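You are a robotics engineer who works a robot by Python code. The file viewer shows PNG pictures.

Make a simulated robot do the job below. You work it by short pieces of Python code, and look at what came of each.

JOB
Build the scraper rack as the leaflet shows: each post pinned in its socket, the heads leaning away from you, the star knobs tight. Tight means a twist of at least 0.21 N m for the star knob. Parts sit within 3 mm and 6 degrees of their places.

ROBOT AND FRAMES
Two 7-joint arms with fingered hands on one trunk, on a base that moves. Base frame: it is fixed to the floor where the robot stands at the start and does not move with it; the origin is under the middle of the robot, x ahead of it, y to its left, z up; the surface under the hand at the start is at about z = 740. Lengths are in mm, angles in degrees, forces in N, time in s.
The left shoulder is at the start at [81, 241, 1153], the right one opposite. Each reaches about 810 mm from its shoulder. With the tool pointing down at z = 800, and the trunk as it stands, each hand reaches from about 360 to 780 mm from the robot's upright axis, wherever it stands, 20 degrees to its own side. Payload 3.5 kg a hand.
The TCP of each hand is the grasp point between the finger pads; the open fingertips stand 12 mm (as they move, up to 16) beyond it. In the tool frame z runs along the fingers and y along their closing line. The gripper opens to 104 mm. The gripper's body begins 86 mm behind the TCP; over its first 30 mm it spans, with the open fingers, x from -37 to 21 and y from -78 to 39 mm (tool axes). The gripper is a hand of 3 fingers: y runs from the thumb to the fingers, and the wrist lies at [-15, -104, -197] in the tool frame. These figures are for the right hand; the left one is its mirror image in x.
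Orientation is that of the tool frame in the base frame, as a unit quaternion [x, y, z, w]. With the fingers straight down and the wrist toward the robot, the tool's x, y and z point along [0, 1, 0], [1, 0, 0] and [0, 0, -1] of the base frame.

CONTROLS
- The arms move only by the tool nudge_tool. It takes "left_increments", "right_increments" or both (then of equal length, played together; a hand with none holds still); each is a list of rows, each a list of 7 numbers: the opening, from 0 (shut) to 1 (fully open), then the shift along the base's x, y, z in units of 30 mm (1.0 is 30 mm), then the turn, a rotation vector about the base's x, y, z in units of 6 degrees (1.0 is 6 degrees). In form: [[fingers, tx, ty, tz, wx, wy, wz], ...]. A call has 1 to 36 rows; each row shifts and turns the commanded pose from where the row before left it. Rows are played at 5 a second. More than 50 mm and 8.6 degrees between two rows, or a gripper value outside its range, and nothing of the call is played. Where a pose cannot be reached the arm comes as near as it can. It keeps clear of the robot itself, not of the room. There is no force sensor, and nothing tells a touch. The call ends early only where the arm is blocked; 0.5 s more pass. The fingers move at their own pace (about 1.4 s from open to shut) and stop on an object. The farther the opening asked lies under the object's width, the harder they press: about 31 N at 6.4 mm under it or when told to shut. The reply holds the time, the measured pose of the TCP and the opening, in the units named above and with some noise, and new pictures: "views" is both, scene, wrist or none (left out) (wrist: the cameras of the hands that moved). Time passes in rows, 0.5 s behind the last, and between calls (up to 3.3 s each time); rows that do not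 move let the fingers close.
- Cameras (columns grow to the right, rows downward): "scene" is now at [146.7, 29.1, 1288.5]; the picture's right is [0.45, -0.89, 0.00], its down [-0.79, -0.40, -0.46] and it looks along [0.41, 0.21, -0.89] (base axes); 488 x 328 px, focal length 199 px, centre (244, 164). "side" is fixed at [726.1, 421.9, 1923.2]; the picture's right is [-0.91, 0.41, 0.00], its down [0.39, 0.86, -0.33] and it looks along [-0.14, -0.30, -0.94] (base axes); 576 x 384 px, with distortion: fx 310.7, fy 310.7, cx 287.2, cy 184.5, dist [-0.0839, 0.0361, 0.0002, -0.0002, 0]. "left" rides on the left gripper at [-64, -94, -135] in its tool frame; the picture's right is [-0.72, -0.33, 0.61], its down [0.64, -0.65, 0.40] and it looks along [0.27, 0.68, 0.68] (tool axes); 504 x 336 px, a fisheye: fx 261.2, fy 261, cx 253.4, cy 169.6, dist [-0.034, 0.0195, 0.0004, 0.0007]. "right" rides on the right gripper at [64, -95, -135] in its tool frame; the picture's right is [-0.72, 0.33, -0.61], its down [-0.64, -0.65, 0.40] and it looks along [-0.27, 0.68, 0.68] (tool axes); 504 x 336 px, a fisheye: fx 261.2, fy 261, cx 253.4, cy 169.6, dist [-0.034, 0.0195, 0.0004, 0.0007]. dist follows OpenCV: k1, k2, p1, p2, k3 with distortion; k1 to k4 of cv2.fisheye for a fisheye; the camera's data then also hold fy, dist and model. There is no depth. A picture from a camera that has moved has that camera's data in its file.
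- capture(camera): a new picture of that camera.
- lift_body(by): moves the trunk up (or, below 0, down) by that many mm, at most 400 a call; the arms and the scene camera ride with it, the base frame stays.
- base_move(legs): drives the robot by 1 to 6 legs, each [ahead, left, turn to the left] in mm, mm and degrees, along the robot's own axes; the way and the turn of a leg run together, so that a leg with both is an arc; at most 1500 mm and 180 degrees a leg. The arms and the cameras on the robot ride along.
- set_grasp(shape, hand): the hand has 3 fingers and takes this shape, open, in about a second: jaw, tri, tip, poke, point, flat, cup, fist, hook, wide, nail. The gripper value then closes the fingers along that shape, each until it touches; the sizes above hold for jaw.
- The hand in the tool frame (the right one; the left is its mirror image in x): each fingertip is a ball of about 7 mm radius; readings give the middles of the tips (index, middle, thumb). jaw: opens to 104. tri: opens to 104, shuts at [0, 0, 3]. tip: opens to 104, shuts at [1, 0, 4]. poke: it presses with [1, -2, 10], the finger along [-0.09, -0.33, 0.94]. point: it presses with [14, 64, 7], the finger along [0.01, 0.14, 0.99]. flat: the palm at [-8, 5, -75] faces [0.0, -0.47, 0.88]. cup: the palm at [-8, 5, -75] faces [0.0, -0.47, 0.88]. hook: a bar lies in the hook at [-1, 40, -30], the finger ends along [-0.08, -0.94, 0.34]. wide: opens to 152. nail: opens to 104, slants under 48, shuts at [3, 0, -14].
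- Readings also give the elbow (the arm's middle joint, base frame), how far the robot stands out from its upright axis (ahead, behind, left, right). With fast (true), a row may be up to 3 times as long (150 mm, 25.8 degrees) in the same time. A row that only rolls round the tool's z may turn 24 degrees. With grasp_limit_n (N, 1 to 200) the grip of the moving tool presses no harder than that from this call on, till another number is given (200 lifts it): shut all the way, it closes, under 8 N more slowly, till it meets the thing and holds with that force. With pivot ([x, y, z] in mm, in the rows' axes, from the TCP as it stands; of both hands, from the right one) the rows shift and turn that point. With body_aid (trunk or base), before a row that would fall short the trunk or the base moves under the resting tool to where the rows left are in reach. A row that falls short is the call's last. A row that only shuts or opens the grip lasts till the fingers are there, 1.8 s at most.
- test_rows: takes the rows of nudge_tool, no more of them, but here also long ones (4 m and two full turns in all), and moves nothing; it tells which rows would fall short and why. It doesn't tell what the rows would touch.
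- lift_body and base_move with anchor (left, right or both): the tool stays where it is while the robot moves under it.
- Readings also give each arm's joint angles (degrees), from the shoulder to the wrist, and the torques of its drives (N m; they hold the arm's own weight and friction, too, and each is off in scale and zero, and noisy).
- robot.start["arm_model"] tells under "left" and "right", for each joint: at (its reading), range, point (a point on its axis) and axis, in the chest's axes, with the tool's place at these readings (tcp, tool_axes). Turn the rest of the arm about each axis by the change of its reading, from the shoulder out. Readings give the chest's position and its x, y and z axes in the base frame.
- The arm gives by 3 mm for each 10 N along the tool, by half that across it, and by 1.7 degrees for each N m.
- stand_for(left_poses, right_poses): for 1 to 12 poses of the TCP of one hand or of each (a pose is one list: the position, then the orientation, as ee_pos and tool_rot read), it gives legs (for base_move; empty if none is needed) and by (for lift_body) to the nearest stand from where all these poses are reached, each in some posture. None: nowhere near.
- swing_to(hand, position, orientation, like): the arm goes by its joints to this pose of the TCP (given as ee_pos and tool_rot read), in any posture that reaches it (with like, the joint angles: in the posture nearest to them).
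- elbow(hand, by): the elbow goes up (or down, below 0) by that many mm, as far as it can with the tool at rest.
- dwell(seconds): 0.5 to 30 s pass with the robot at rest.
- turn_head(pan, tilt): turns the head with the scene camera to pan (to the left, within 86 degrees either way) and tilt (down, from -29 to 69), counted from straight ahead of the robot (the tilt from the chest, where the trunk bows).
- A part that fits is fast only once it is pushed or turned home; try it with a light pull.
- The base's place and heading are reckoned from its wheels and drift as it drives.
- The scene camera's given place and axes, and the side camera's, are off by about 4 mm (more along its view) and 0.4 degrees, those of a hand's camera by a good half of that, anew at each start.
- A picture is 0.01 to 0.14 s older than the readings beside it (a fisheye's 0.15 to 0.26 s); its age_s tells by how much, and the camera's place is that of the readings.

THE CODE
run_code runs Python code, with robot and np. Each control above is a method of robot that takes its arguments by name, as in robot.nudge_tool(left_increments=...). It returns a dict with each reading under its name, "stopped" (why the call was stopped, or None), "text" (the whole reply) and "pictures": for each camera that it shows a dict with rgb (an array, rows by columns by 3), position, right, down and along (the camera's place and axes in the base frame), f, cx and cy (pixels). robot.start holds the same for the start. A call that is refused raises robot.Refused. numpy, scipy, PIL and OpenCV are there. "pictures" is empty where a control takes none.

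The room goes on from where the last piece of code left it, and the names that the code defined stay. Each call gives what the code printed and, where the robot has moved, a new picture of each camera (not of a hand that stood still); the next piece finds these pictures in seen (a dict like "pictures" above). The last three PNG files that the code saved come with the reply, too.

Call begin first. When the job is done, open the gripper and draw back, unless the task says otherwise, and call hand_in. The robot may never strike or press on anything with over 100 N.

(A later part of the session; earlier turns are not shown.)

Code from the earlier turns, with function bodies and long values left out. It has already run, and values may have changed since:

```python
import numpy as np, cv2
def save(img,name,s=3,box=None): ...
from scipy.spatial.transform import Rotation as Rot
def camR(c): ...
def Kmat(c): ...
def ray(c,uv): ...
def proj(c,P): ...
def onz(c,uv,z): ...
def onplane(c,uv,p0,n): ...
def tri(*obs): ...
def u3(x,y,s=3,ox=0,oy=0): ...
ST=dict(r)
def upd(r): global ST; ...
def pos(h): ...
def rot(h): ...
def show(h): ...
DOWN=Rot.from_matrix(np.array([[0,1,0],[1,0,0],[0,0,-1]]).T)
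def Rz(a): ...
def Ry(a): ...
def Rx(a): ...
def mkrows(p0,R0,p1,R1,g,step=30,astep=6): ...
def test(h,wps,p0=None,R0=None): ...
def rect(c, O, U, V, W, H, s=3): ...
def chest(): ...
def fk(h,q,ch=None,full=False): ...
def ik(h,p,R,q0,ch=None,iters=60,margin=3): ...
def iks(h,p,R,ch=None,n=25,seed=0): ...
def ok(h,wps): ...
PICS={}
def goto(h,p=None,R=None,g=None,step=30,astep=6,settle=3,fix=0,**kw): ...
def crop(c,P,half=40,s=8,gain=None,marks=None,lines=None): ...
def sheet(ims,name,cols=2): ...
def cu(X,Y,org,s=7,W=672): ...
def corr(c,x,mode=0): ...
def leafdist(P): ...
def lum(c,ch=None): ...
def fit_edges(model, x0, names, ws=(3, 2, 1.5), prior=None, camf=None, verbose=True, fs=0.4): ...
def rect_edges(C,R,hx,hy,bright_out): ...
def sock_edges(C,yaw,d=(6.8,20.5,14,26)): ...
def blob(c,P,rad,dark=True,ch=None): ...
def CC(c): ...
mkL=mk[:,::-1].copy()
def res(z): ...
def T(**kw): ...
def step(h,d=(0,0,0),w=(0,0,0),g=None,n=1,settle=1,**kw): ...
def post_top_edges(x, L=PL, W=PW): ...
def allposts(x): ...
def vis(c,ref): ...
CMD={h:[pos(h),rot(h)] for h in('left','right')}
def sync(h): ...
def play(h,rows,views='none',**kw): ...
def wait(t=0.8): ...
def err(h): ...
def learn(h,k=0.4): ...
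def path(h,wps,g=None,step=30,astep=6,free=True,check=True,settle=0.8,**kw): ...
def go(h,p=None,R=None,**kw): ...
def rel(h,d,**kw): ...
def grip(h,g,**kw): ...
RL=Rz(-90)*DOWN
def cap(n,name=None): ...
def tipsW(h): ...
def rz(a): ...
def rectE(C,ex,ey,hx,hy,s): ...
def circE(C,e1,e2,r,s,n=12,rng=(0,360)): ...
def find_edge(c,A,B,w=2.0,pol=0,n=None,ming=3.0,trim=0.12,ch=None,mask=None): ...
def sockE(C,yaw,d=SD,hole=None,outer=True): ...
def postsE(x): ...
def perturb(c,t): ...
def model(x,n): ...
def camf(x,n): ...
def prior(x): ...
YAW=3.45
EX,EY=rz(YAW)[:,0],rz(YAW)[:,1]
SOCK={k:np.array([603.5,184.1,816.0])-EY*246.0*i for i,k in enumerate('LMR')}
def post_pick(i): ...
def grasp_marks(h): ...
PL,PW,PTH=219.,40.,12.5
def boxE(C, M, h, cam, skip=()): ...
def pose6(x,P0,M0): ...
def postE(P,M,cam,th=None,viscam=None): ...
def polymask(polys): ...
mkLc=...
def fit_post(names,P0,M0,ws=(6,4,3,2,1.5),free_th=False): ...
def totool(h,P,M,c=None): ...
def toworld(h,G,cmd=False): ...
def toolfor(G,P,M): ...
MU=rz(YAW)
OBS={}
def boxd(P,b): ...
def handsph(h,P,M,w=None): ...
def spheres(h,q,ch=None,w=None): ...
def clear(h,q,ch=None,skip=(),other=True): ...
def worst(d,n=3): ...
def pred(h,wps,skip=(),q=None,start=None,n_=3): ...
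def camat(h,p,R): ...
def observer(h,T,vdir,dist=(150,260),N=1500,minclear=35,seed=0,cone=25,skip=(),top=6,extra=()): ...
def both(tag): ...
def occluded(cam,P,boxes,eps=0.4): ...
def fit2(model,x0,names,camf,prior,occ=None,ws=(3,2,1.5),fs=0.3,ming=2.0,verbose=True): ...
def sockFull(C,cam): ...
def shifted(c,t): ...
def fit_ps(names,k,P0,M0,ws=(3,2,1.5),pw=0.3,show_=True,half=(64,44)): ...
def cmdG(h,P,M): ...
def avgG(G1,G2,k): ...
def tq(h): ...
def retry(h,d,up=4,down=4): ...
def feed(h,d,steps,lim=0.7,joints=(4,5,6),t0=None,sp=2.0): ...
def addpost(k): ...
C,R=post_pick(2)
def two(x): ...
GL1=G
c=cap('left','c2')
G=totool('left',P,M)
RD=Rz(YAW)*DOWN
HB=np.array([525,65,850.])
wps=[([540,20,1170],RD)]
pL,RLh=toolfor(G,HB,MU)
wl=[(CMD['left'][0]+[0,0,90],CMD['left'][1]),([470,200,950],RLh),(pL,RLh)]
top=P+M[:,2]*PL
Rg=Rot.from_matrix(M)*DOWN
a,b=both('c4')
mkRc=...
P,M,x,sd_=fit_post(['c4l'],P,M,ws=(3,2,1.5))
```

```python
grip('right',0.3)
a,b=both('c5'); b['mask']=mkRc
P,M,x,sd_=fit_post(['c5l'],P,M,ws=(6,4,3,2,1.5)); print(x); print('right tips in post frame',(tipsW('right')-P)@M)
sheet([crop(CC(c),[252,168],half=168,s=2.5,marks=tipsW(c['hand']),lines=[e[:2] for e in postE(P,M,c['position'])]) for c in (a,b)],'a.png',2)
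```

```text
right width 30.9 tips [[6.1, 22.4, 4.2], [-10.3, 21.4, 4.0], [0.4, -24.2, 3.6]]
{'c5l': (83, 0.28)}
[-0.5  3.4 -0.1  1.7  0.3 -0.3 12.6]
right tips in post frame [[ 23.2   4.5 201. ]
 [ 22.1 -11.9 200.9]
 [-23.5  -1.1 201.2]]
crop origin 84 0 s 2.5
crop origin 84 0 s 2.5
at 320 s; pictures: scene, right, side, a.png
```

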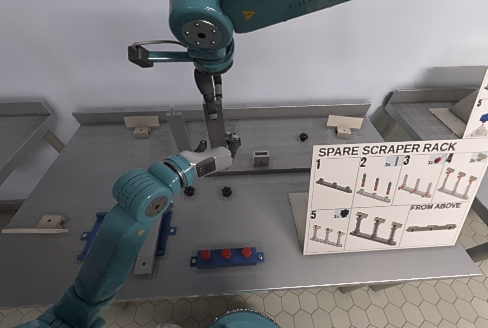

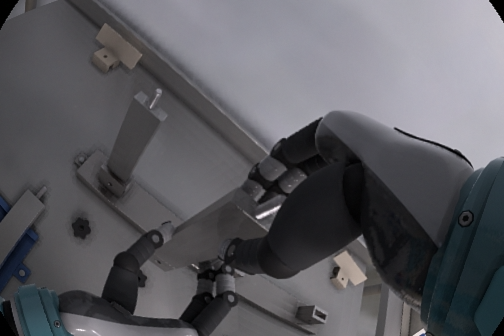

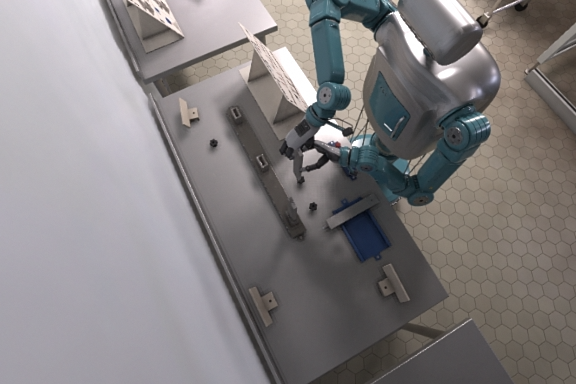

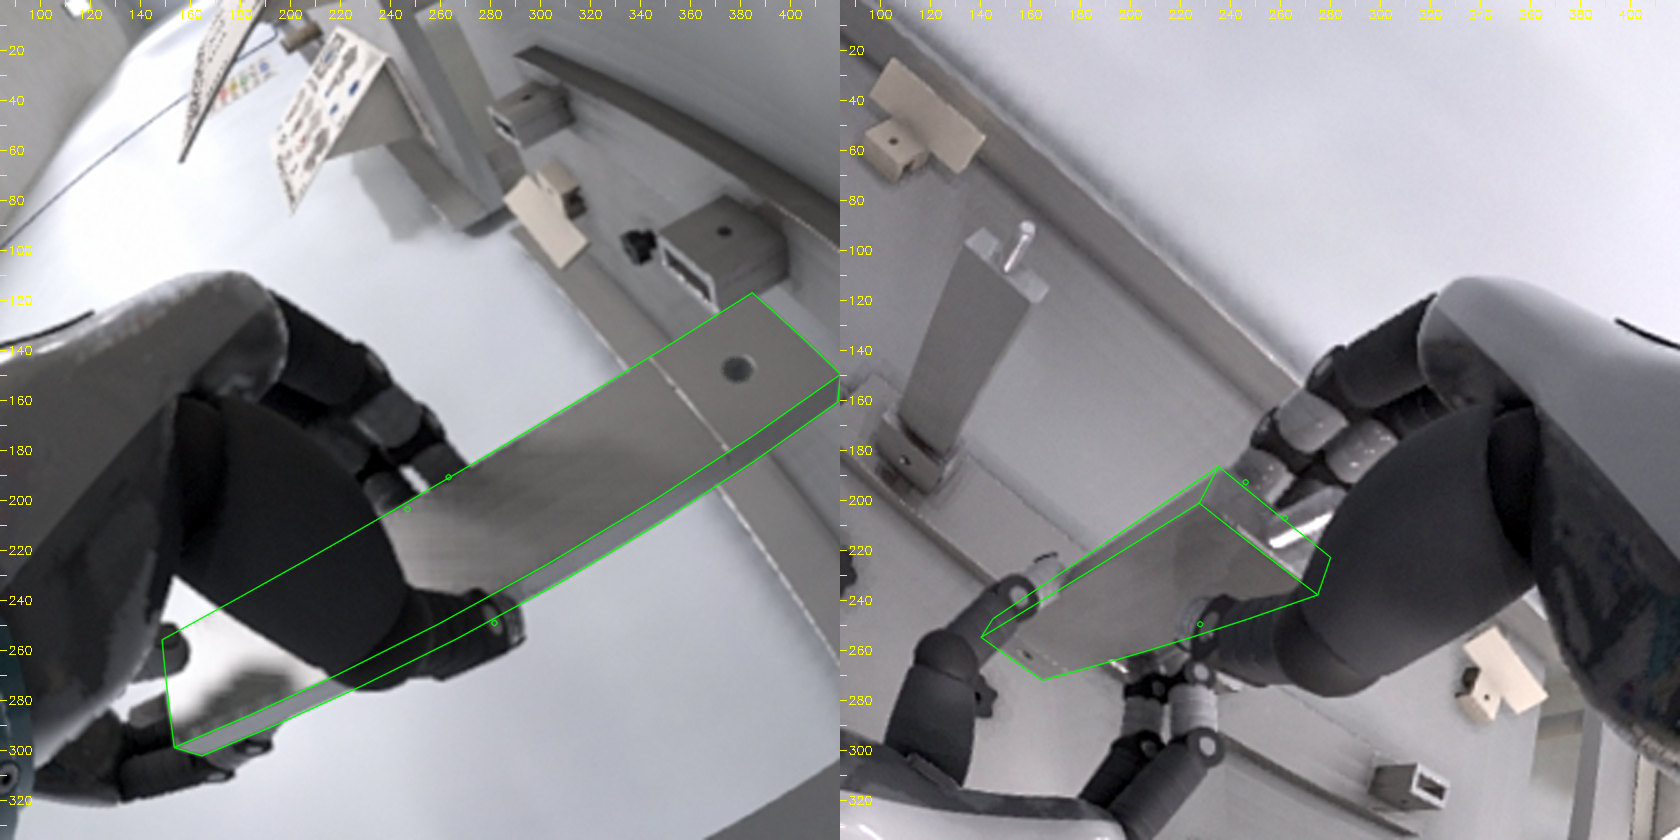

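```python
rel('right',M@np.array([0.3,5,0]),free=False)
grip('right',0.2); grip('right',0.0)
a,b=both('c6'); b['mask']=mkRc
P,M,x,sd_=fit_post(['c6l'],P,M,ws=(6,4,3,2,1.5)); print(x); tp=(tipsW('right')-P)@M; print('right tips in post frame',tp)
if abs(tp[:,1]).max()<15 and tp[:,2].max()<208:
    grip('left',0.36); grip('left',0.42); grip('left',0.7)
    a,b=both('c7'); b['mask']=mkRc; a['mask']=mkL
    P,M,x,sd_=fit_post(['c7l','c7r'],P,M,ws=(6,4,3,2,1.5)); print(x); print('right tips in post frame',(tipsW('right')-P)@M)
sheet([crop(CC(c),[252,168],half=168,s=2.5,marks=tipsW(c['hand']),lines=[e[:2] for e in postE(P,M,c['position'])]) for c in (a,b)],'a.png',2)
```

```text
right width 22.6 tips [[6.2, 18.0, 3.6], [-10.5, 16.5, 5.4], [0.1, -18.7, 3.8]]
right width 5.2 tips [[5.2, 8.4, 4.2], [-10.7, 8.8, 3.3], [0.4, -11.6, 3.7]]
{'c6l': (79, 0.45)}
[ 2.  -3.2 -0.9 -1.1 -0.7  1.1 12.6]
right tips in post frame [[  9.7   8.6 203.5]
 [  9.8  -7.3 203.8]
 [-10.4   4.2 203.9]]
left width 37.8 tips [[-6.8, 26.8, 3.7], [10.8, 26.4, 3.4], [-0.9, -28.0, 2.9]]
left width 42.2 tips [[-5.5, 28.7, 4.3], [11.6, 29.0, 3.3], [0.0, -30.0, 2.9]]
left width 74.2 tips [[-5.9, 42.8, 5.0], [10.9, 43.9, 3.7], [0.5, -44.5, 2.8]]
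{'c7l': (60, 0.95), 'c7r': (59, 0.55)}
[ -3.3  -0.1  -2.8  -0.4  -1.6 -23.5  12.6]
right tips in post frame [[ 11.4  12.7 204.4]
 [ 19.   -3.2 203.9]
 [ -5.1  -1.1 205.8]]
crop origin 84 0 s 2.5
crop origin 84 0 s 2.5
at 329 s; pictures: scene, right, left, side, a.png
```

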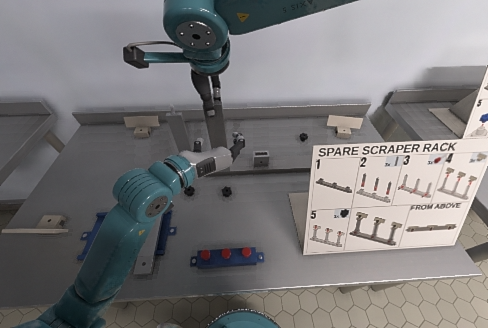

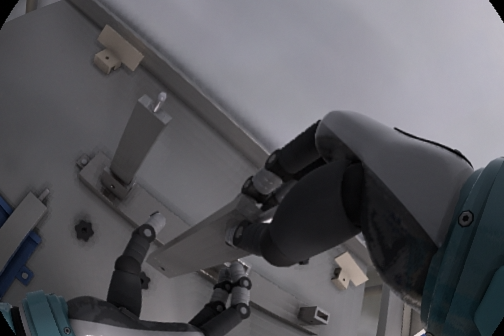

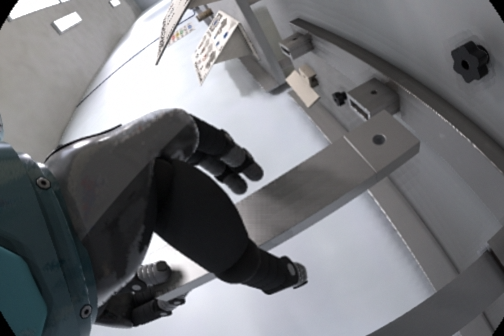

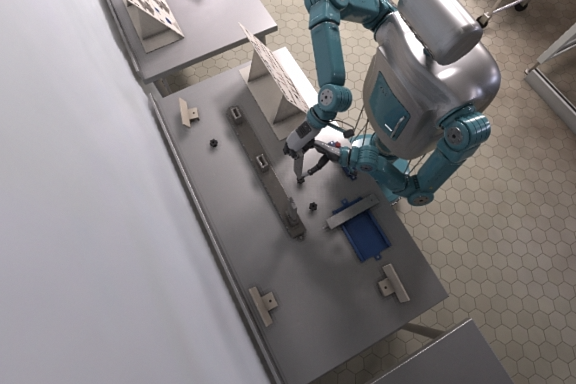

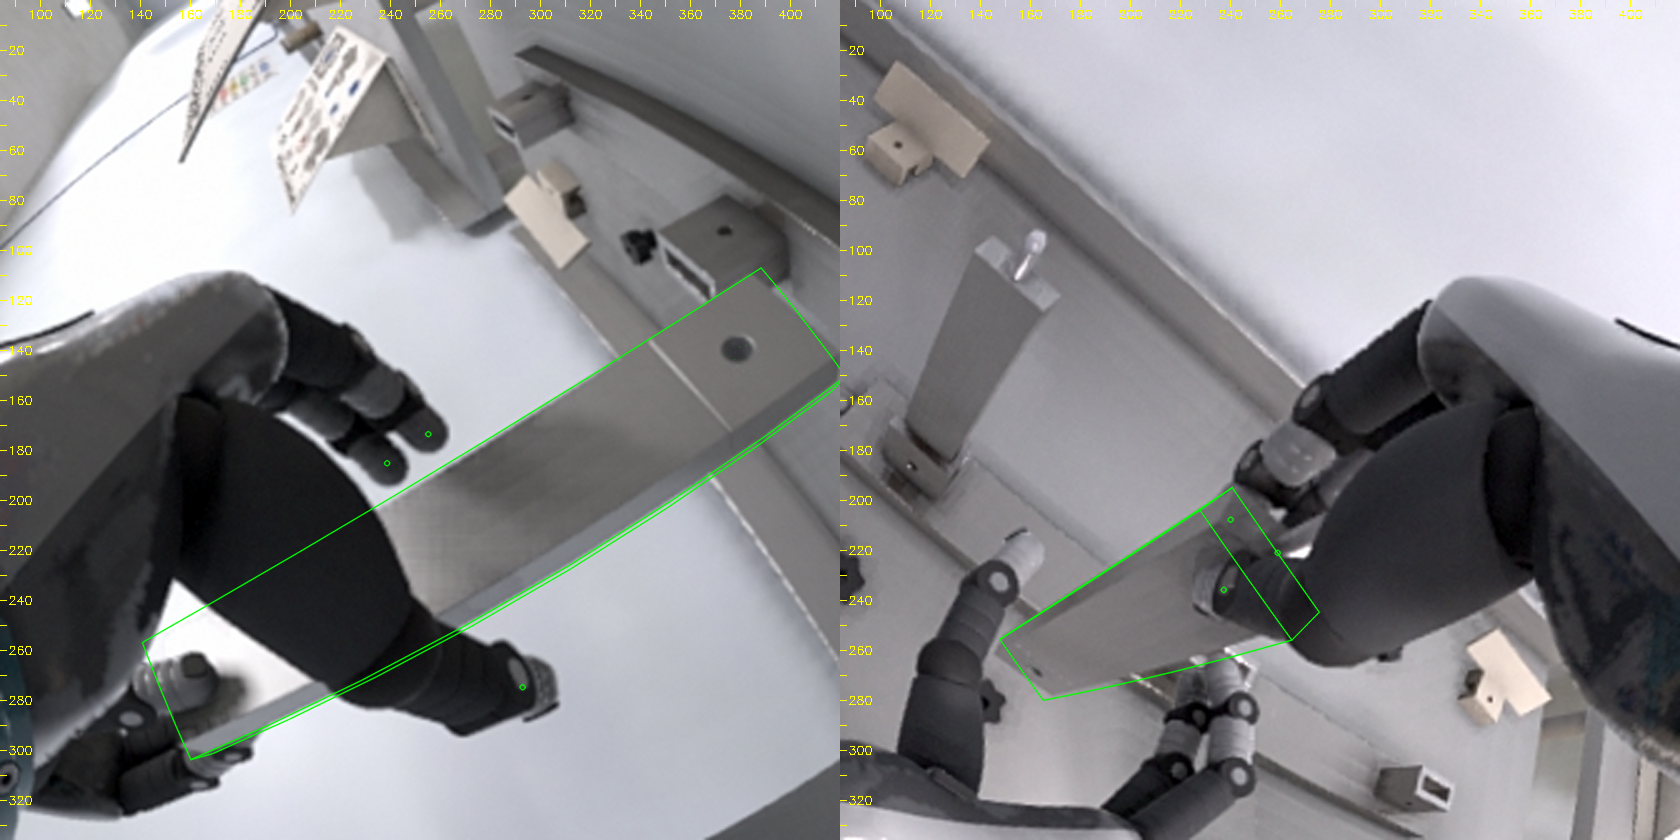

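```python
H,e=tri((CC(a),u3(737,349,2.5,84,0)),(CC(b),u3(1036-840,672,2.5,84,0))); print(H,e)
tp_=pos('right')+rot('right').apply([-1.5,-1,4]); ax=tp_-(H+EX*6.3); ax/=np.linalg.norm(ax)
ey=rot('right').apply([1,0,0]); ey-=ax*(ey@ax); ey/=np.linalg.norm(ey); M=np.c_[np.cross(ey,ax),ey,ax]; P=H+M[:,0]*6.3-ax*22
GR_=totool('right',P,M)
rel('left',-EX*50+[0,15,-10],step=12,g=0.8)
a,b=both('c8'); b['mask']=mkRc; a['mask']=mkL
def fit_post2(names,P0,M0,ws=(3,2,1.5),pw=0.3,show_=True):
    cams={n:CC(PICS[n]) for n in names}
    def model(x,n):
        P,M=pose6(x,P0,M0); cam=P+M@(M0.T@(cams[n]['position']-P0)); return postE(P,M,cam)
    camf=lambda x,n: shifted(cams[n],x[6+3*names.index(n):9+3*names.index(n)])
    x,sd_=fit2(model,np.zeros(6+3*len(names)),names,camf,lambda x:np.r_[x[:3]*pw*.5,x[3:6]*pw,x[6:]*0.6],None,ws)
    P,M=pose6(x,P0,M0); print(x,sd_[:6])
    if show_: sheet([crop(camf(x,n),[252,168],half=168,s=2.5,lines=[e[:2] for e in model(x,n)]) for n in names],'a.png',2)
    return P,M
P,M=fit_post2(['c8l','c8r'],*toworld('right',GR_)); print('right tips in post frame',(tipsW('right')-P)@M)
```

```text
[517.5  57.9 870.5] [0.0, 0.0]
{'c8l': (43, 0.65), 'c8r': (43, 0.72)}
[-1.1  2.1  1.   0.7  0.8  0.1  3.1 -2.7 -0.  -0.9  0.7 -0. ] [2.5 2.2 1.4 0.5 1.  1.1]
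crop origin 84 0 s 2.5
crop origin 84 0 s 2.5
right tips in post frame [[  7.9   7.3 202.9]
 [  8.6  -8.9 202.8]
 [-13.3   1.  202.6]]
at 331 s; pictures: scene, left, side, a.png
```

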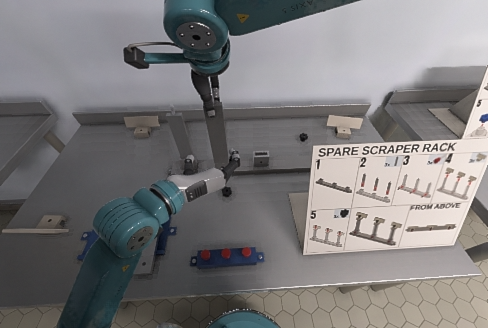

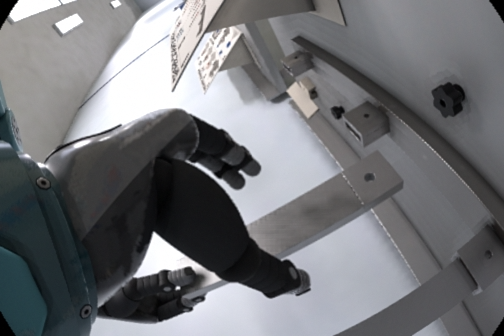

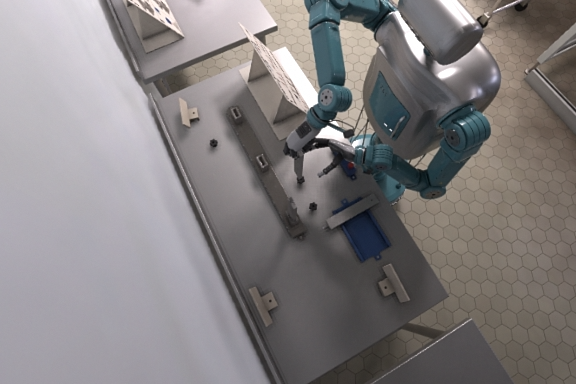

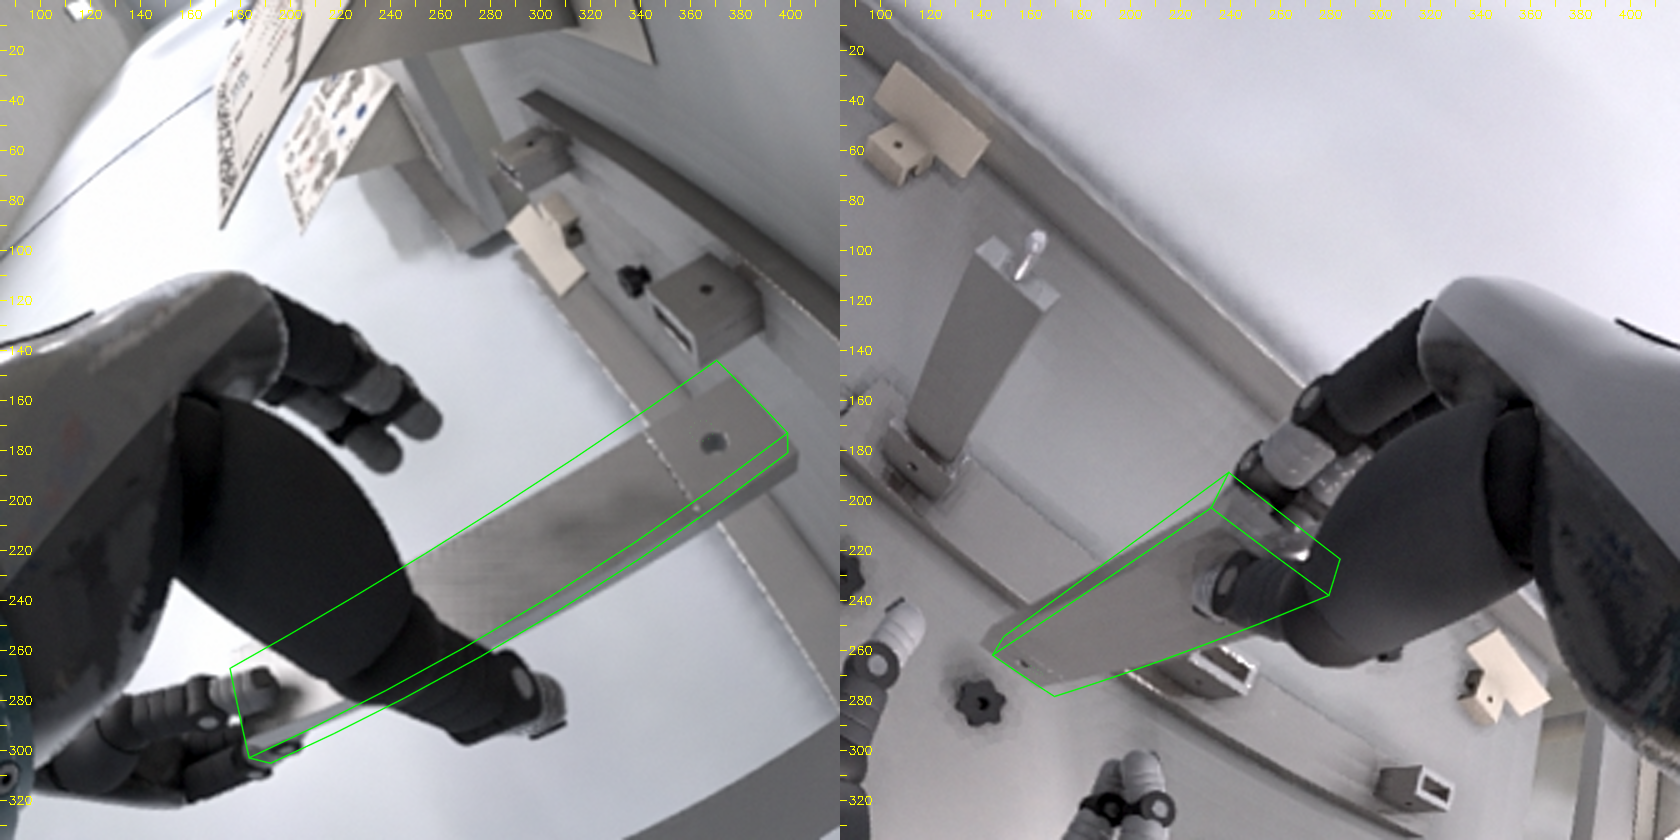

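```python
ims=[]
for i in range(6):
    wait(0.55); c=cap('left'); ims.append(crop(c,[372,178],half=40,s=5))
sheet(ims,'a.png',3); print(ST['right_fingertips'],ST['right_gripper_width'])
```

```text
crop origin 332 138 s 5
crop origin 332 138 s 5
crop origin 332 138 s 5
crop origin 332 138 s 5
crop origin 332 138 s 5
crop origin 332 138 s 5
[[5.0, 8.7, 3.7], [-13.2, 7.8, 3.6], [0.3, -13.0, 2.9]] 3.1
at 335 s; pictures: scene, side, a.png
```

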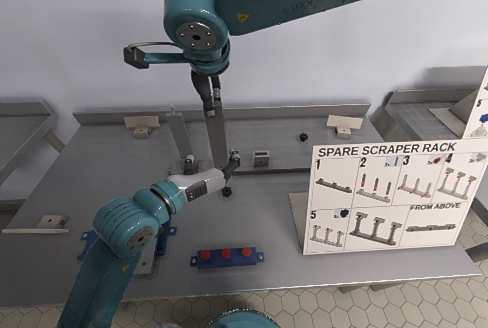

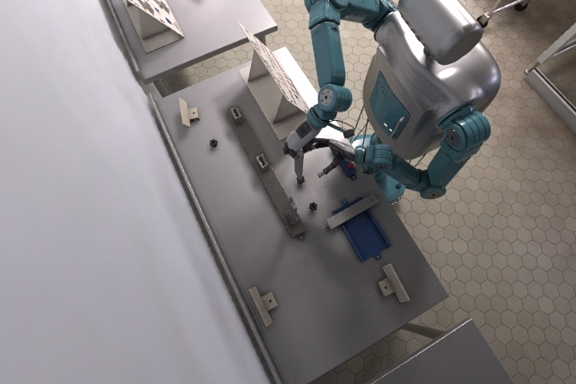

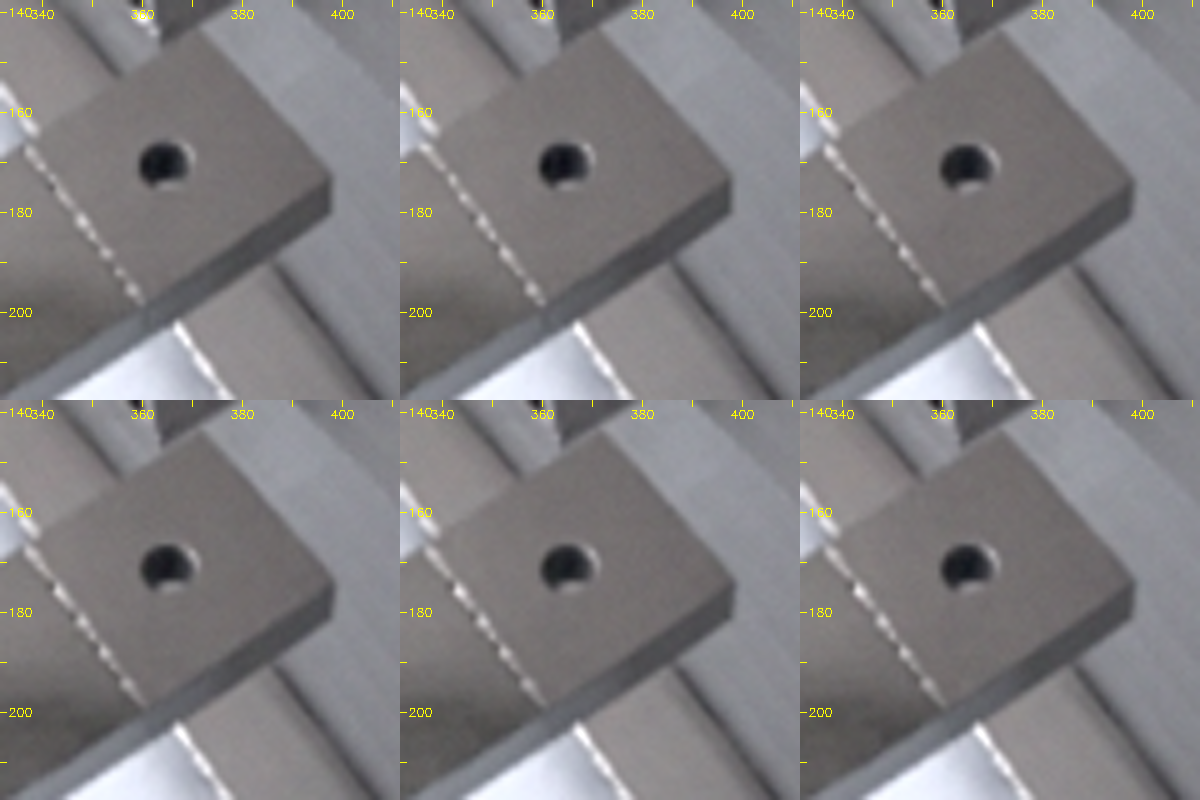

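```python
a,b=both('c9'); b['mask']=mkRc; a['mask']=mkL
P,M=fit_post2(['c9l','c9r'],*toworld('right',GR_),ws=(4,3,2,1.5)); print('right tips in post frame',(tipsW('right')-P)@M, Rot.from_matrix(MU.T@M).as_rotvec(degrees=True))
GR_=totool('right',P,M)
```

```text
{'c9l': (84, 0.44), 'c9r': (72, 0.17)}
[-1.6  4.  -0.3  2.3 -0.  -2.2  0.5  0.  -0.  -0.3 -0.2  0. ] [1.2 0.8 1.  0.2 0.4 0.5]
crop origin 84 0 s 2.5
crop origin 84 0 s 2.5
right tips in post frame [[ 10.9  11.1 204.4]
 [ 10.7  -7.2 204.1]
 [-10.6   5.6 204.6]] [-1.   1.5 -2.3]
at 335 s; pictures: a.png
```

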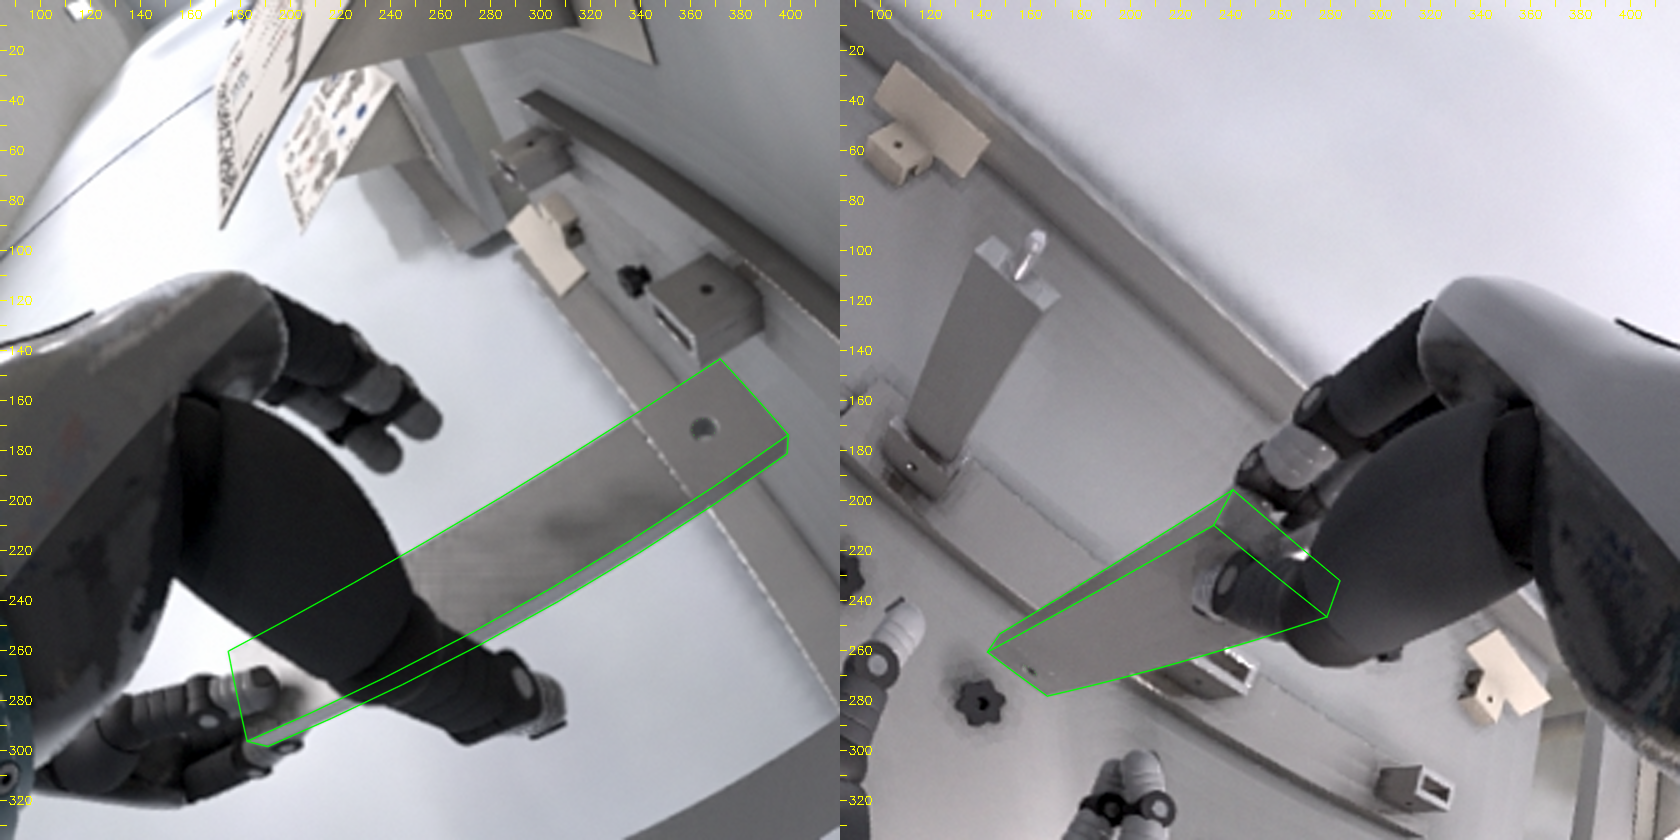

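```python
wps=[toolfor(GR_,[615,10,865],MU),toolfor(GR_,SOCK['R']+[0,0,40],MU)]
print(pred('right',wps+[toolfor(GR_,SOCK['R']+[0,0,-50],MU)]))
path('right',wps,step=10,settle=2.5); show('right'); print(worst(clear('right',ST['right_joint angles'])))
OBS['postR']=(SOCK['R']+[0,0,100],MU,(10,22,150))
ob=observer('left',SOCK['R'],[0.3,-0.9,-0.3],dist=(200,340),N=5000,minclear=28,cone=30)
```

```text
({'leaf': 90, 'arm': 101, 'postL': 112}, 0, [126, 48, -126, 88, -95, 42, -140])
right pos [ 634.5 -301.9 1062.7] w 3.7 x [-0.095, 0.995, 0.023] y [0.995, 0.094, 0.022] z [0.02, 0.025, -0.999] 
   q [131.5, 48.2, -119.3, 84.4, -86.9, 53.2, -148.5] tq [17.16, -2.28, 9.72, -2.16, -0.21, -0.94, 0.01] elb [274.5, -447.2, 1260.1] t 346.7
{'leaf': 146, 'sockR': 228, 'wall': 261}
62 [ 679.3 -128.5  922.9] {'d': 317, 'ang': 2, 'uv': array([396.,  94.]), 'cl': {'sockM': 79, 'postL': 80, 'postR': 99}, 'q': array([  52.,  -15.,  -19.,   58., -122.,   36.,   92.]), 'z': [0.69, -0.39, -0.62]}
63 [ 670.5 -158.5  933.9] {'d': 301, 'ang': 1, 'uv': array([427., 165.]), 'cl': {'postL': 68, 'sockM': 77, 'postR': 82}, 'q': array([ 61., -15., -20.,  37., -78.,  42.,  62.]), 'z': [0.56, -0.65, -0.51]}
71 [ 717.9 -127.   886.4] {'d': 284, 'ang': 11, 'uv': array([429.,  76.]), 'cl': {'sockM': 63, 'postL': 90, 'leaf': 92}, 'q': array([  73.,  -15.,  -43.,   28., -125.,   24.,  144.]), 'z': [0.43, -0.25, -0.87]}
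73 [ 635.  -180.6  940.7] {'d': 291, 'ang': 7, 'uv': array([396., 129.]), 'cl': {'postR': 45, 'leaf': 63, 'arm': 85}, 'q': array([  50.,  -11.,  -36.,   65., -109.,   27.,   75.]), 'z': [0.8, -0.44, -0.4]}
73 [ 672.  -170.7  966.2] {'d': 308, 'ang': 8, 'uv': array([430., 143.]), 'cl': {'postR': 59, 'arm': 71, 'postL': 86}, 'q': array([  62.,  -15.,  -25.,   48., -101.,   39.,   79.]), 'z': [0.64, -0.53, -0.56]}
74 [ 615.3 -174.3  961.7] {'d': 300, 'ang': 5, 'uv': array([427., 141.]), 'cl': {'leaf': 48, 'postR': 60, 'sockM': 85}, 'q': array([ 49.,  -7., -38.,  66., -78.,  30.,  43.]), 'z': [0.79, -0.58, -0.22]}
at 347 s; pictures: scene, right, side
```

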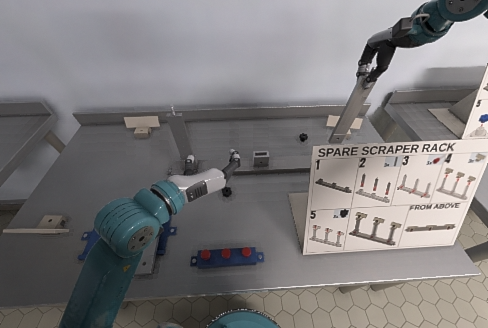

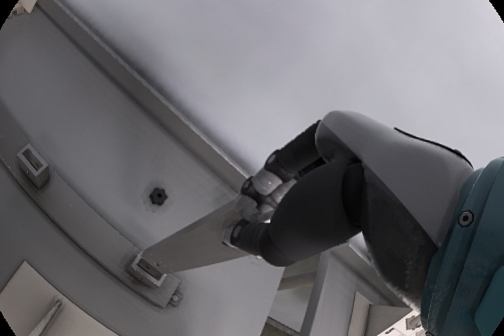

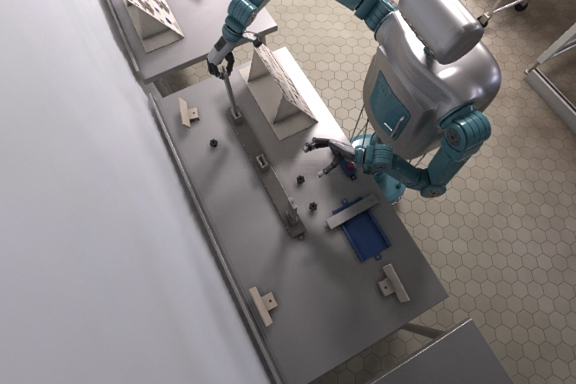

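```python
for i in (1,0,3):
    p,R=ob[i]; wps=[([560,-20,975],CMD['left'][1]),(p,R)]
    w=pred('left',wps); t=test('left',wps); print(i,w,t[:150])
    if t.startswith('every') and min(w[0].values())>30:
        path('left',wps,step=20,astep=4,settle=2); print(worst(clear('left',ST['left_joint angles']))); break
p,R=toolfor(GR_,SOCK['R']+[0,0,10],MU); go('right',p,R,step=6,settle=2.5)
def both(tag,ml=None,mr=None):
    a=cap('left',tag+'l'); b=cap('right',tag+'r'); a['mask']=MASK['left']; b['mask']=MASK['right']; return a,b
MASK={'left':mkL,'right':mkRc}
a,b=both('d1')
P,M,x=fit_ps(['d1l','d1r'],'R',*toworld('right',GR_),half=(40,40))
```

```text
1 ({'leaf': 66, 'pins': 66, 'postL': 69}, 12, [60, -20, -4, 37, -94, 47, 62]) left hand would fall short: row 1, 2 (row 1: the arm would meet the robot's body; short by 75.0 mm and 0.0 degrees; another posture of the arm reaches
0 ({'pins': 67, 'leaf': 71, 'sockM': 79}, 12, [51, -20, -10, 58, -128, 41, 87]) left hand would fall short: row 1, 2 (row 1: the arm would meet the robot's body; short by 75.0 mm and 0.0 degrees; another posture of the arm reaches
3 ({'postR': 45, 'leaf': 47, 'pins': 67}, 12, [45, -20, -20, 65, -119, 37, 67]) left hand would fall short: row 1, 2 (row 1: the arm would meet the robot's body; short by 75.0 mm and 0.0 degrees; another posture of the arm reaches
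{'d1l': (136, 0.56), 'd1r': (110, 0.5)}
post bottom rel socket [0.23, 8.0, 5.48] rot [1.79, 0.26, -1.84] sd [0.53, 0.56, 1.04, 0.22, 0.34, 0.71] cam [-1.1 -0.4 -0.  -0.   0.2  2.3]
crop origin 244 30 s 9
crop origin 117 227 s 9
at 351 s; pictures: scene, right, side, a.png
```

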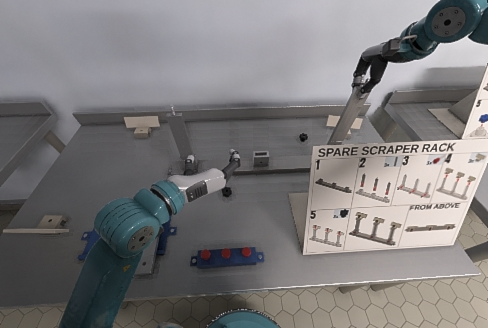

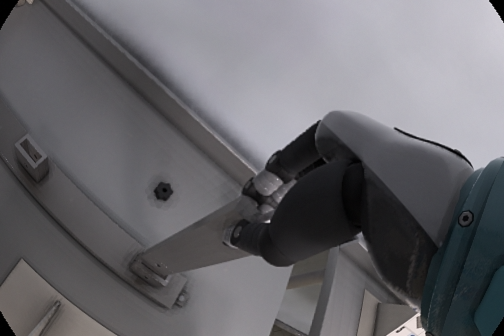

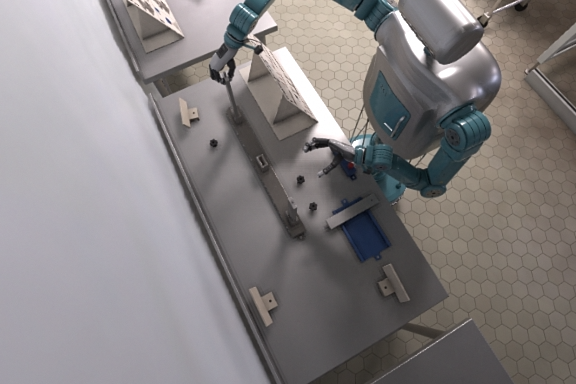

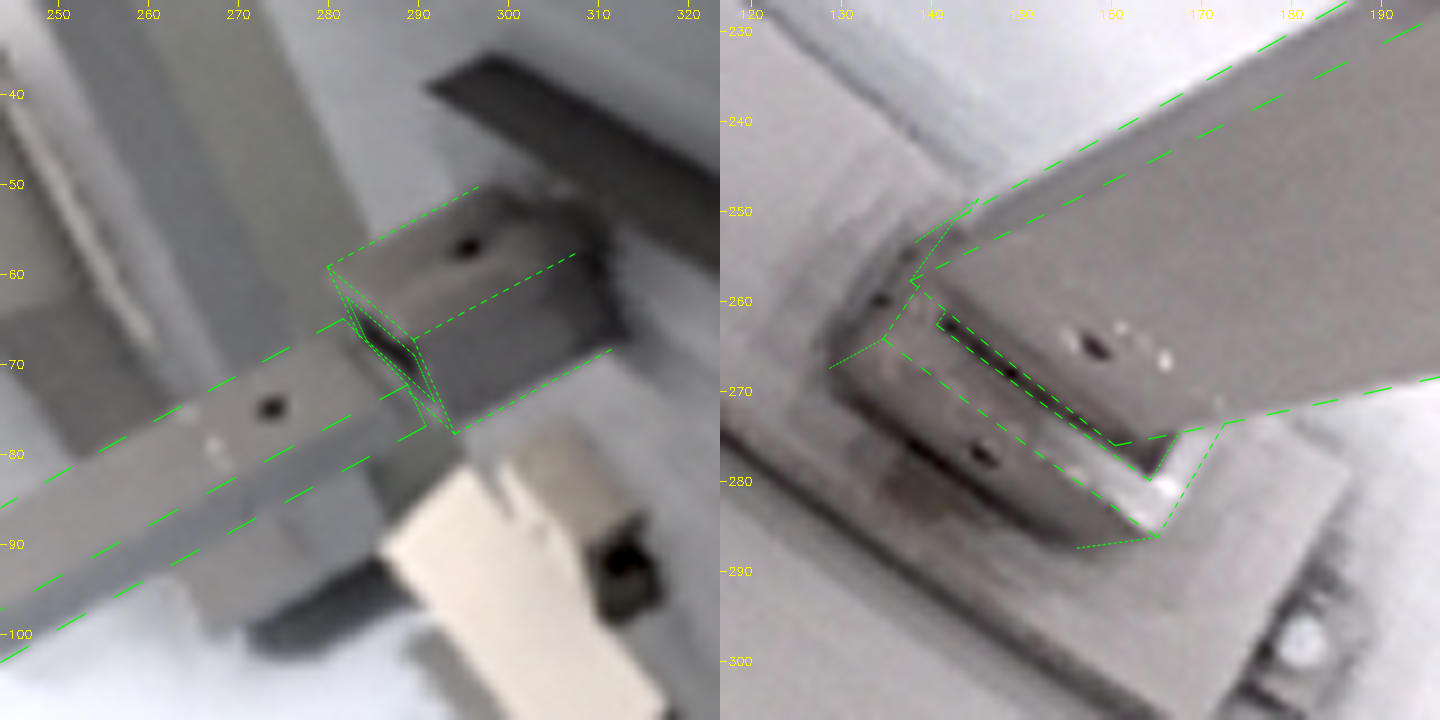

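```python
rel('right',[0,0,10],step=5,settle=1)
r=upd(robot.elbow(hand='left',by=150)); show('left'); print(r['text'][-300:]); print(err('left'))
for i in (1,0,3):
    p,R=ob[i]; wps=[([560,-20,975],CMD['left'][1]),(p,R)]
    w=pred('left',wps); t=test('left',wps); print(i,w,t[:150])
b=cap('right')
sheet([crop(c,[215,230],half=80,s=4) for c in (PICS['c9r'],b)],'a.png')
```

```text
left pos [474.6  73.7 956.3] w 85.6 x [0.242, 0.038, 0.969] y [0.041, -0.999, 0.029] z [0.969, 0.032, -0.243] 
   q [5.9, 12.5, -23.6, 139.8, -163.5, 50.7, 97.4] tq [4.33, -1.04, 0.3, 3.79, 0.12, -0.78, -0.03] elb [88.0, 293.8, 855.6] t 353.1
ow: [276.7, -451.3, 1251.7]
trunk travel left (down, up): [-250.0, 504.0]
robot x, y, heading: [0.7, 0.5, -0.0]
stands out: [687.0, 240.0, 359.0, 524.0]
chest position: [61.3, 0.2, 1157.7]
chest axes: [[0.9855, 0.0, -0.1696], [0.0, 1.0, 0.0001], [0.1696, -0.0001, 0.9855]]
head pan, tilt: [0.0, 50.1]
(array([ 0.4, -1.2,  1.4]), array([ 0.2, -0.1,  0.2]))
1 ({'leaf': 66, 'pins': 66, 'postL': 69}, 12, [60, -20, -4, 37, -94, 47, 62]) left hand would fall short: row 1, 2 (row 1: the arm would meet the robot's body; short by 75.0 mm and 0.0 degrees; another posture of the arm reaches
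0 ({'pins': 67, 'leaf': 71, 'sockM': 79}, 12, [51, -20, -10, 58, -128, 41, 87]) left hand would fall short: row 1, 2 (row 1: the arm would meet the robot's body; short by 75.0 mm and 0.0 degrees; another posture of the arm reaches
3 ({'postR': 45, 'leaf': 47, 'pins': 67}, 12, [45, -20, -20, 65, -119, 37, 67]) left hand would fall short: row 1, 2 (row 1: the arm would meet the robot's body; short by 75.0 mm and 0.0 degrees; another posture of the arm reaches
crop origin 135 150 s 4
crop origin 135 150 s 4
at 353 s; pictures: scene, right, side, a.png
```

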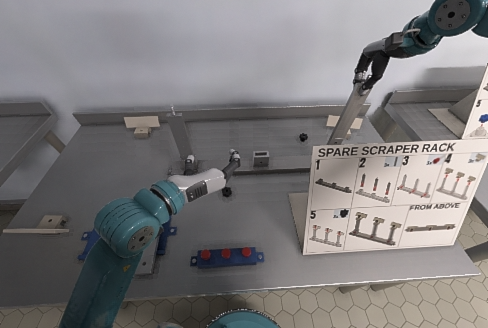

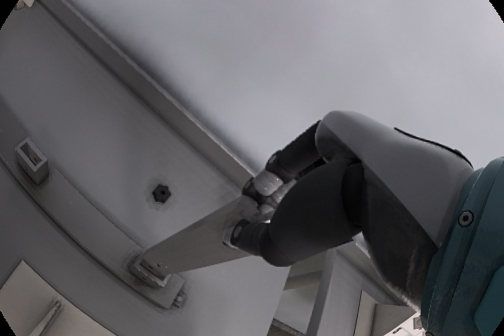

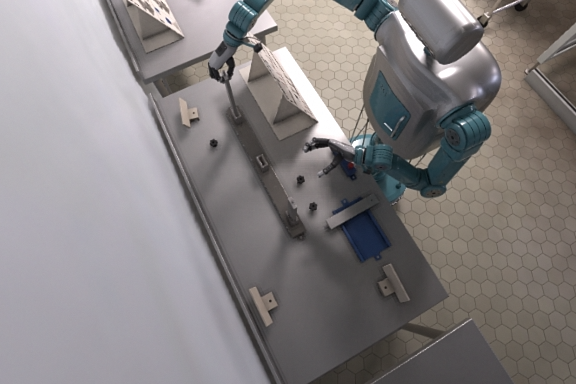

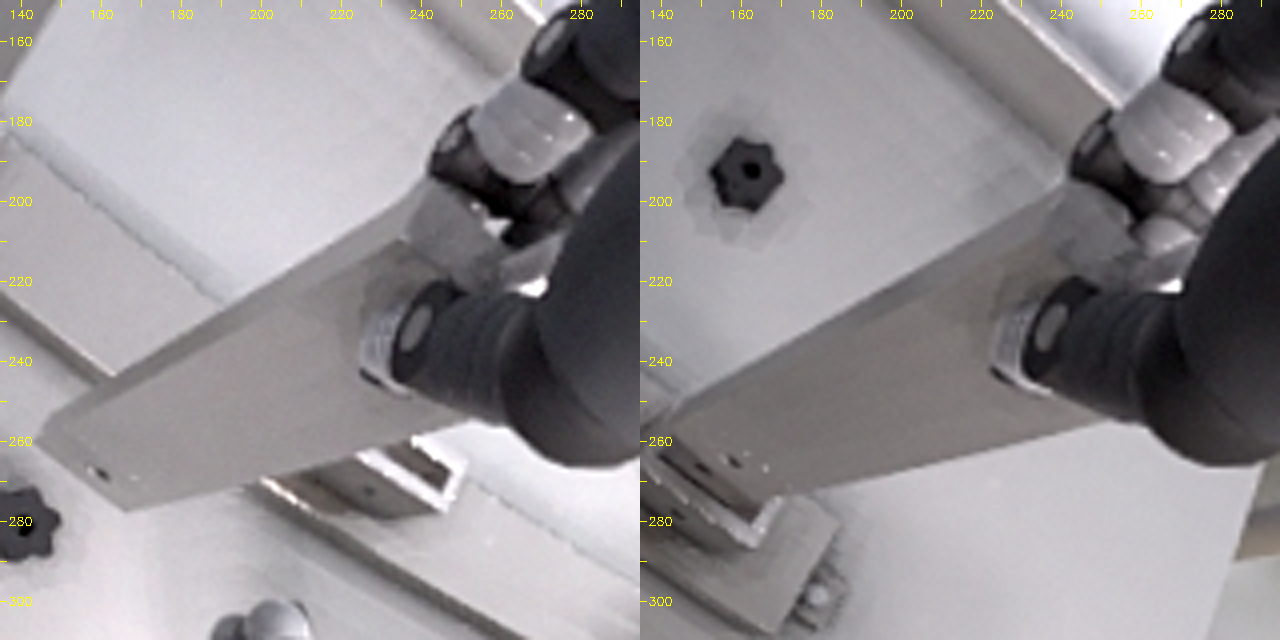

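```python
def swing(h,p,R,like):
    r=upd(robot.swing_to(hand=h,position=list(map(float,p)),orientation=list(map(float,R.as_quat())),like=list(map(float,like))))
    wait(0.8); CMD[h]=[np.array(p,float),R]; e=err(h); learn(h); print('swing err',e); show(h); return r
def swingpred(h,q1,q0=None):
    q0=np.array(ST[h+'_joint angles']) if q0 is None else q0; W={}
    for t in np.linspace(0,1,25):
        for k,v in clear(h,q0+(np.array(q1)-q0)*t).items(): W[k]=min(W.get(k,1e9),v)
    return worst(W)
wps=[([470,200,1080],CMD['left'][1]),([480,380,1130],Ry(-55)*RL)]
print(pred('left',wps)); path('left',wps)
show('left'); q=np.array(ST['left_joint angles'])
q1,e=ik('left',*CMD['left'],[70,60,-70,120,30,-40,-60]); print(q1,e,swingpred('left',q1))
```

```text
({'postL': 84, 'cradle': 112, 'pins': 131}, 35, [71, 100, -45, 115, -47, 46, 79])
TEST: left hand would fall short: row 1, 2 (row 1: joint 4 at its end (1 is at the shoulder); short by 145.0 mm and 0.0 degrees; another posture of the arm reaches the last pose; with body_aid the robot looks for a place from which the rows are in reach)
Traceback (most recent call last):
  File "code60", line 11, in <module>
    print(pred('left',wps)); path('left',wps)
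                             ~~~~^^^^^^^^^^^^
  File "code30", line 25, in path
    if check and not ok(h,wps): raise RuntimeError('unreachable')
                                ^^^^^^^^^^^^^^^^^^^^^^^^^^^^^^^^^
RuntimeError: unreachable
at 353 s; pictures: scene, side
```

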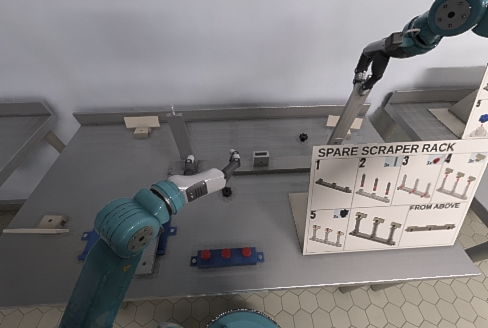

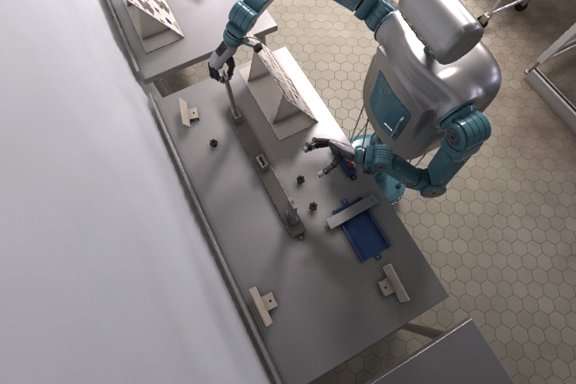

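```python
for wps in ([([490,200,950],CMD['left'][1]),([500,400,960],Ry(-50)*RL),([560,450,1050],Ry(-50)*RL)],[([490,150,930],Ry(-60)*RL),([480,380,950],Ry(-40)*RL),([540,450,1050],Ry(-40)*RL)]):
    w=pred('left',wps); t=test('left',wps); print(w,t[:150])
    if t.startswith('every') and min(w[0].values())>40:
        path('left',wps); show('left'); break
for q1,e in [ik('left',*CMD['left'],q0) for q0 in ([70,60,-70,120,30,-40,-60],[30,60,-30,100,80,-50,-80])]: print(q1,e,swingpred('left',q1))
```

```text
({'postL': 82, 'pins': 118, 'cradle': 121}, 0, [45, 74, -14, 87, -64, 66, 72]) every row is in reach
left fingertips at the last pose, as now bent (base frame): [[559.0, 402.0, 1041.0], [569.0, 402.0, 1055.0], [561.0, 501.0, 1047
  path err [-0.3 -3.6  1.2] [-0.1  0.1 -0. ]
left pos [ 559.7  446.4 1051.2] w 85.6 x [0.644, 0.001, 0.765] y [-0.001, -1.0, 0.002] z [0.765, -0.002, -0.644] 
   q [43.1, 69.8, -6.9, 86.8, -70.3, 71.2, 74.2] tq [7.74, 9.75, 5.46, 0.67, 0.55, -0.38, -0.04] elb [164.4, 520.5, 1077.1] t 357.6
[  84.    83.8  -65.5   86.9  131.4  -56.4 -115.7] 0.019842175897585083 {'postL': 169, 'wall': 197, 'hNL': 251}
[  44.1   73.7  -12.2   86.9  114.6  -67.5 -107.6] 0.012144279665275443 {'postL': 173, 'wall': 207, 'hNL': 251}
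at 358 s; pictures: scene, left, side
```

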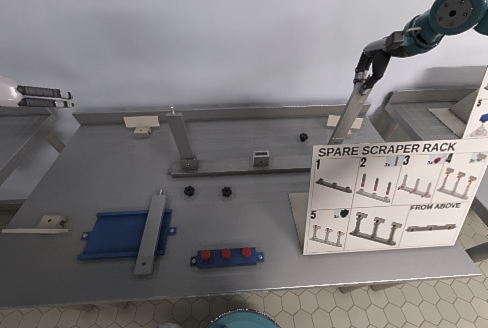

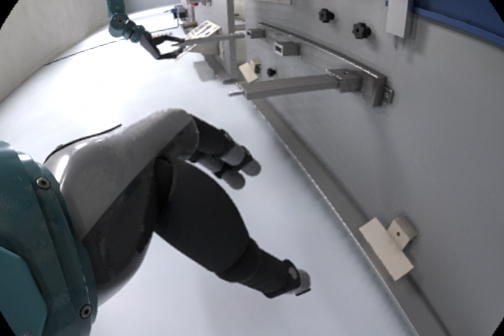

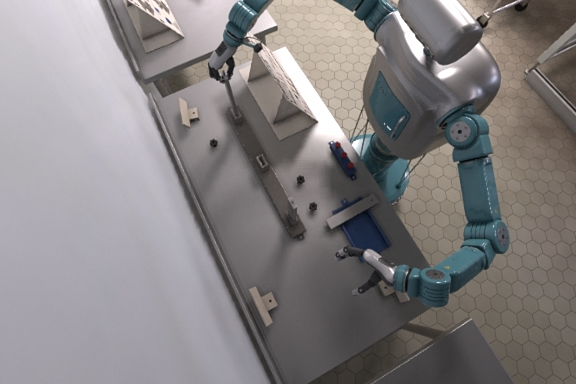

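```python
q1,e=ik('left',*CMD['left'],[84,84,-65,87,131,-56,-115])
swing('left',*CMD['left'],q1)
for i in (1,0,3):
    p,R=ob[i]; wps=[([500,300,1000],Ry(-40)*RL),([490,100,980],Rz(-15)*Ry(-45)*RL),([570,-30,975],R),(p,R)]
    w=pred('left',wps); t=test('left',wps); print(i,w,t[:150])
```

```text
swing err (array([-0.2, -1.4,  0.7]), array([0., 0., 0.]))
left pos [ 559.7  447.2 1051.2] w 85.6 x [0.643, 0.0, 0.765] y [0.0, -1.0, 0.0] z [0.765, 0.0, -0.643] 
   q [75.3, 82.8, -56.0, 86.7, 129.5, -57.0, -114.9] tq [7.79, 4.9, 6.47, -0.44, 0.54, 0.54, -0.01] elb [143.3, 537.2, 1144.6] t 363.5
1 ({'postL': 38, 'sockM': 77, 'postR': 82}, 0, [63, -11, -36, 36, 122, -37, -122]) every row is in reach
left fingertips at the last pose, as now bent (base frame): [[666.0, -194.0, 966.0], [679.0, -187.0, 973.0], [675.0, -127.0, 893
0 ({'postL': 66, 'sockM': 79, 'postR': 99}, 0, [81, 6, -90, 58, 66, 3, -25]) every row is in reach
left fingertips at the last pose, as now bent (base frame): [[681.0, -172.0, 944.0], [692.0, -164.0, 954.0], [679.0, -87.0, 892.
3 ({'postR': 45, 'leaf': 58, 'arm': 73}, 0, [71, 3, -78, 65, 55, 1, -47]) every row is in reach
left fingertips at the last pose, as now bent (base frame): [[624.0, -225.0, 956.0], [633.0, -220.0, 970.0], [649.0, -138.0, 915
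at 363 s; pictures: scene, side
```

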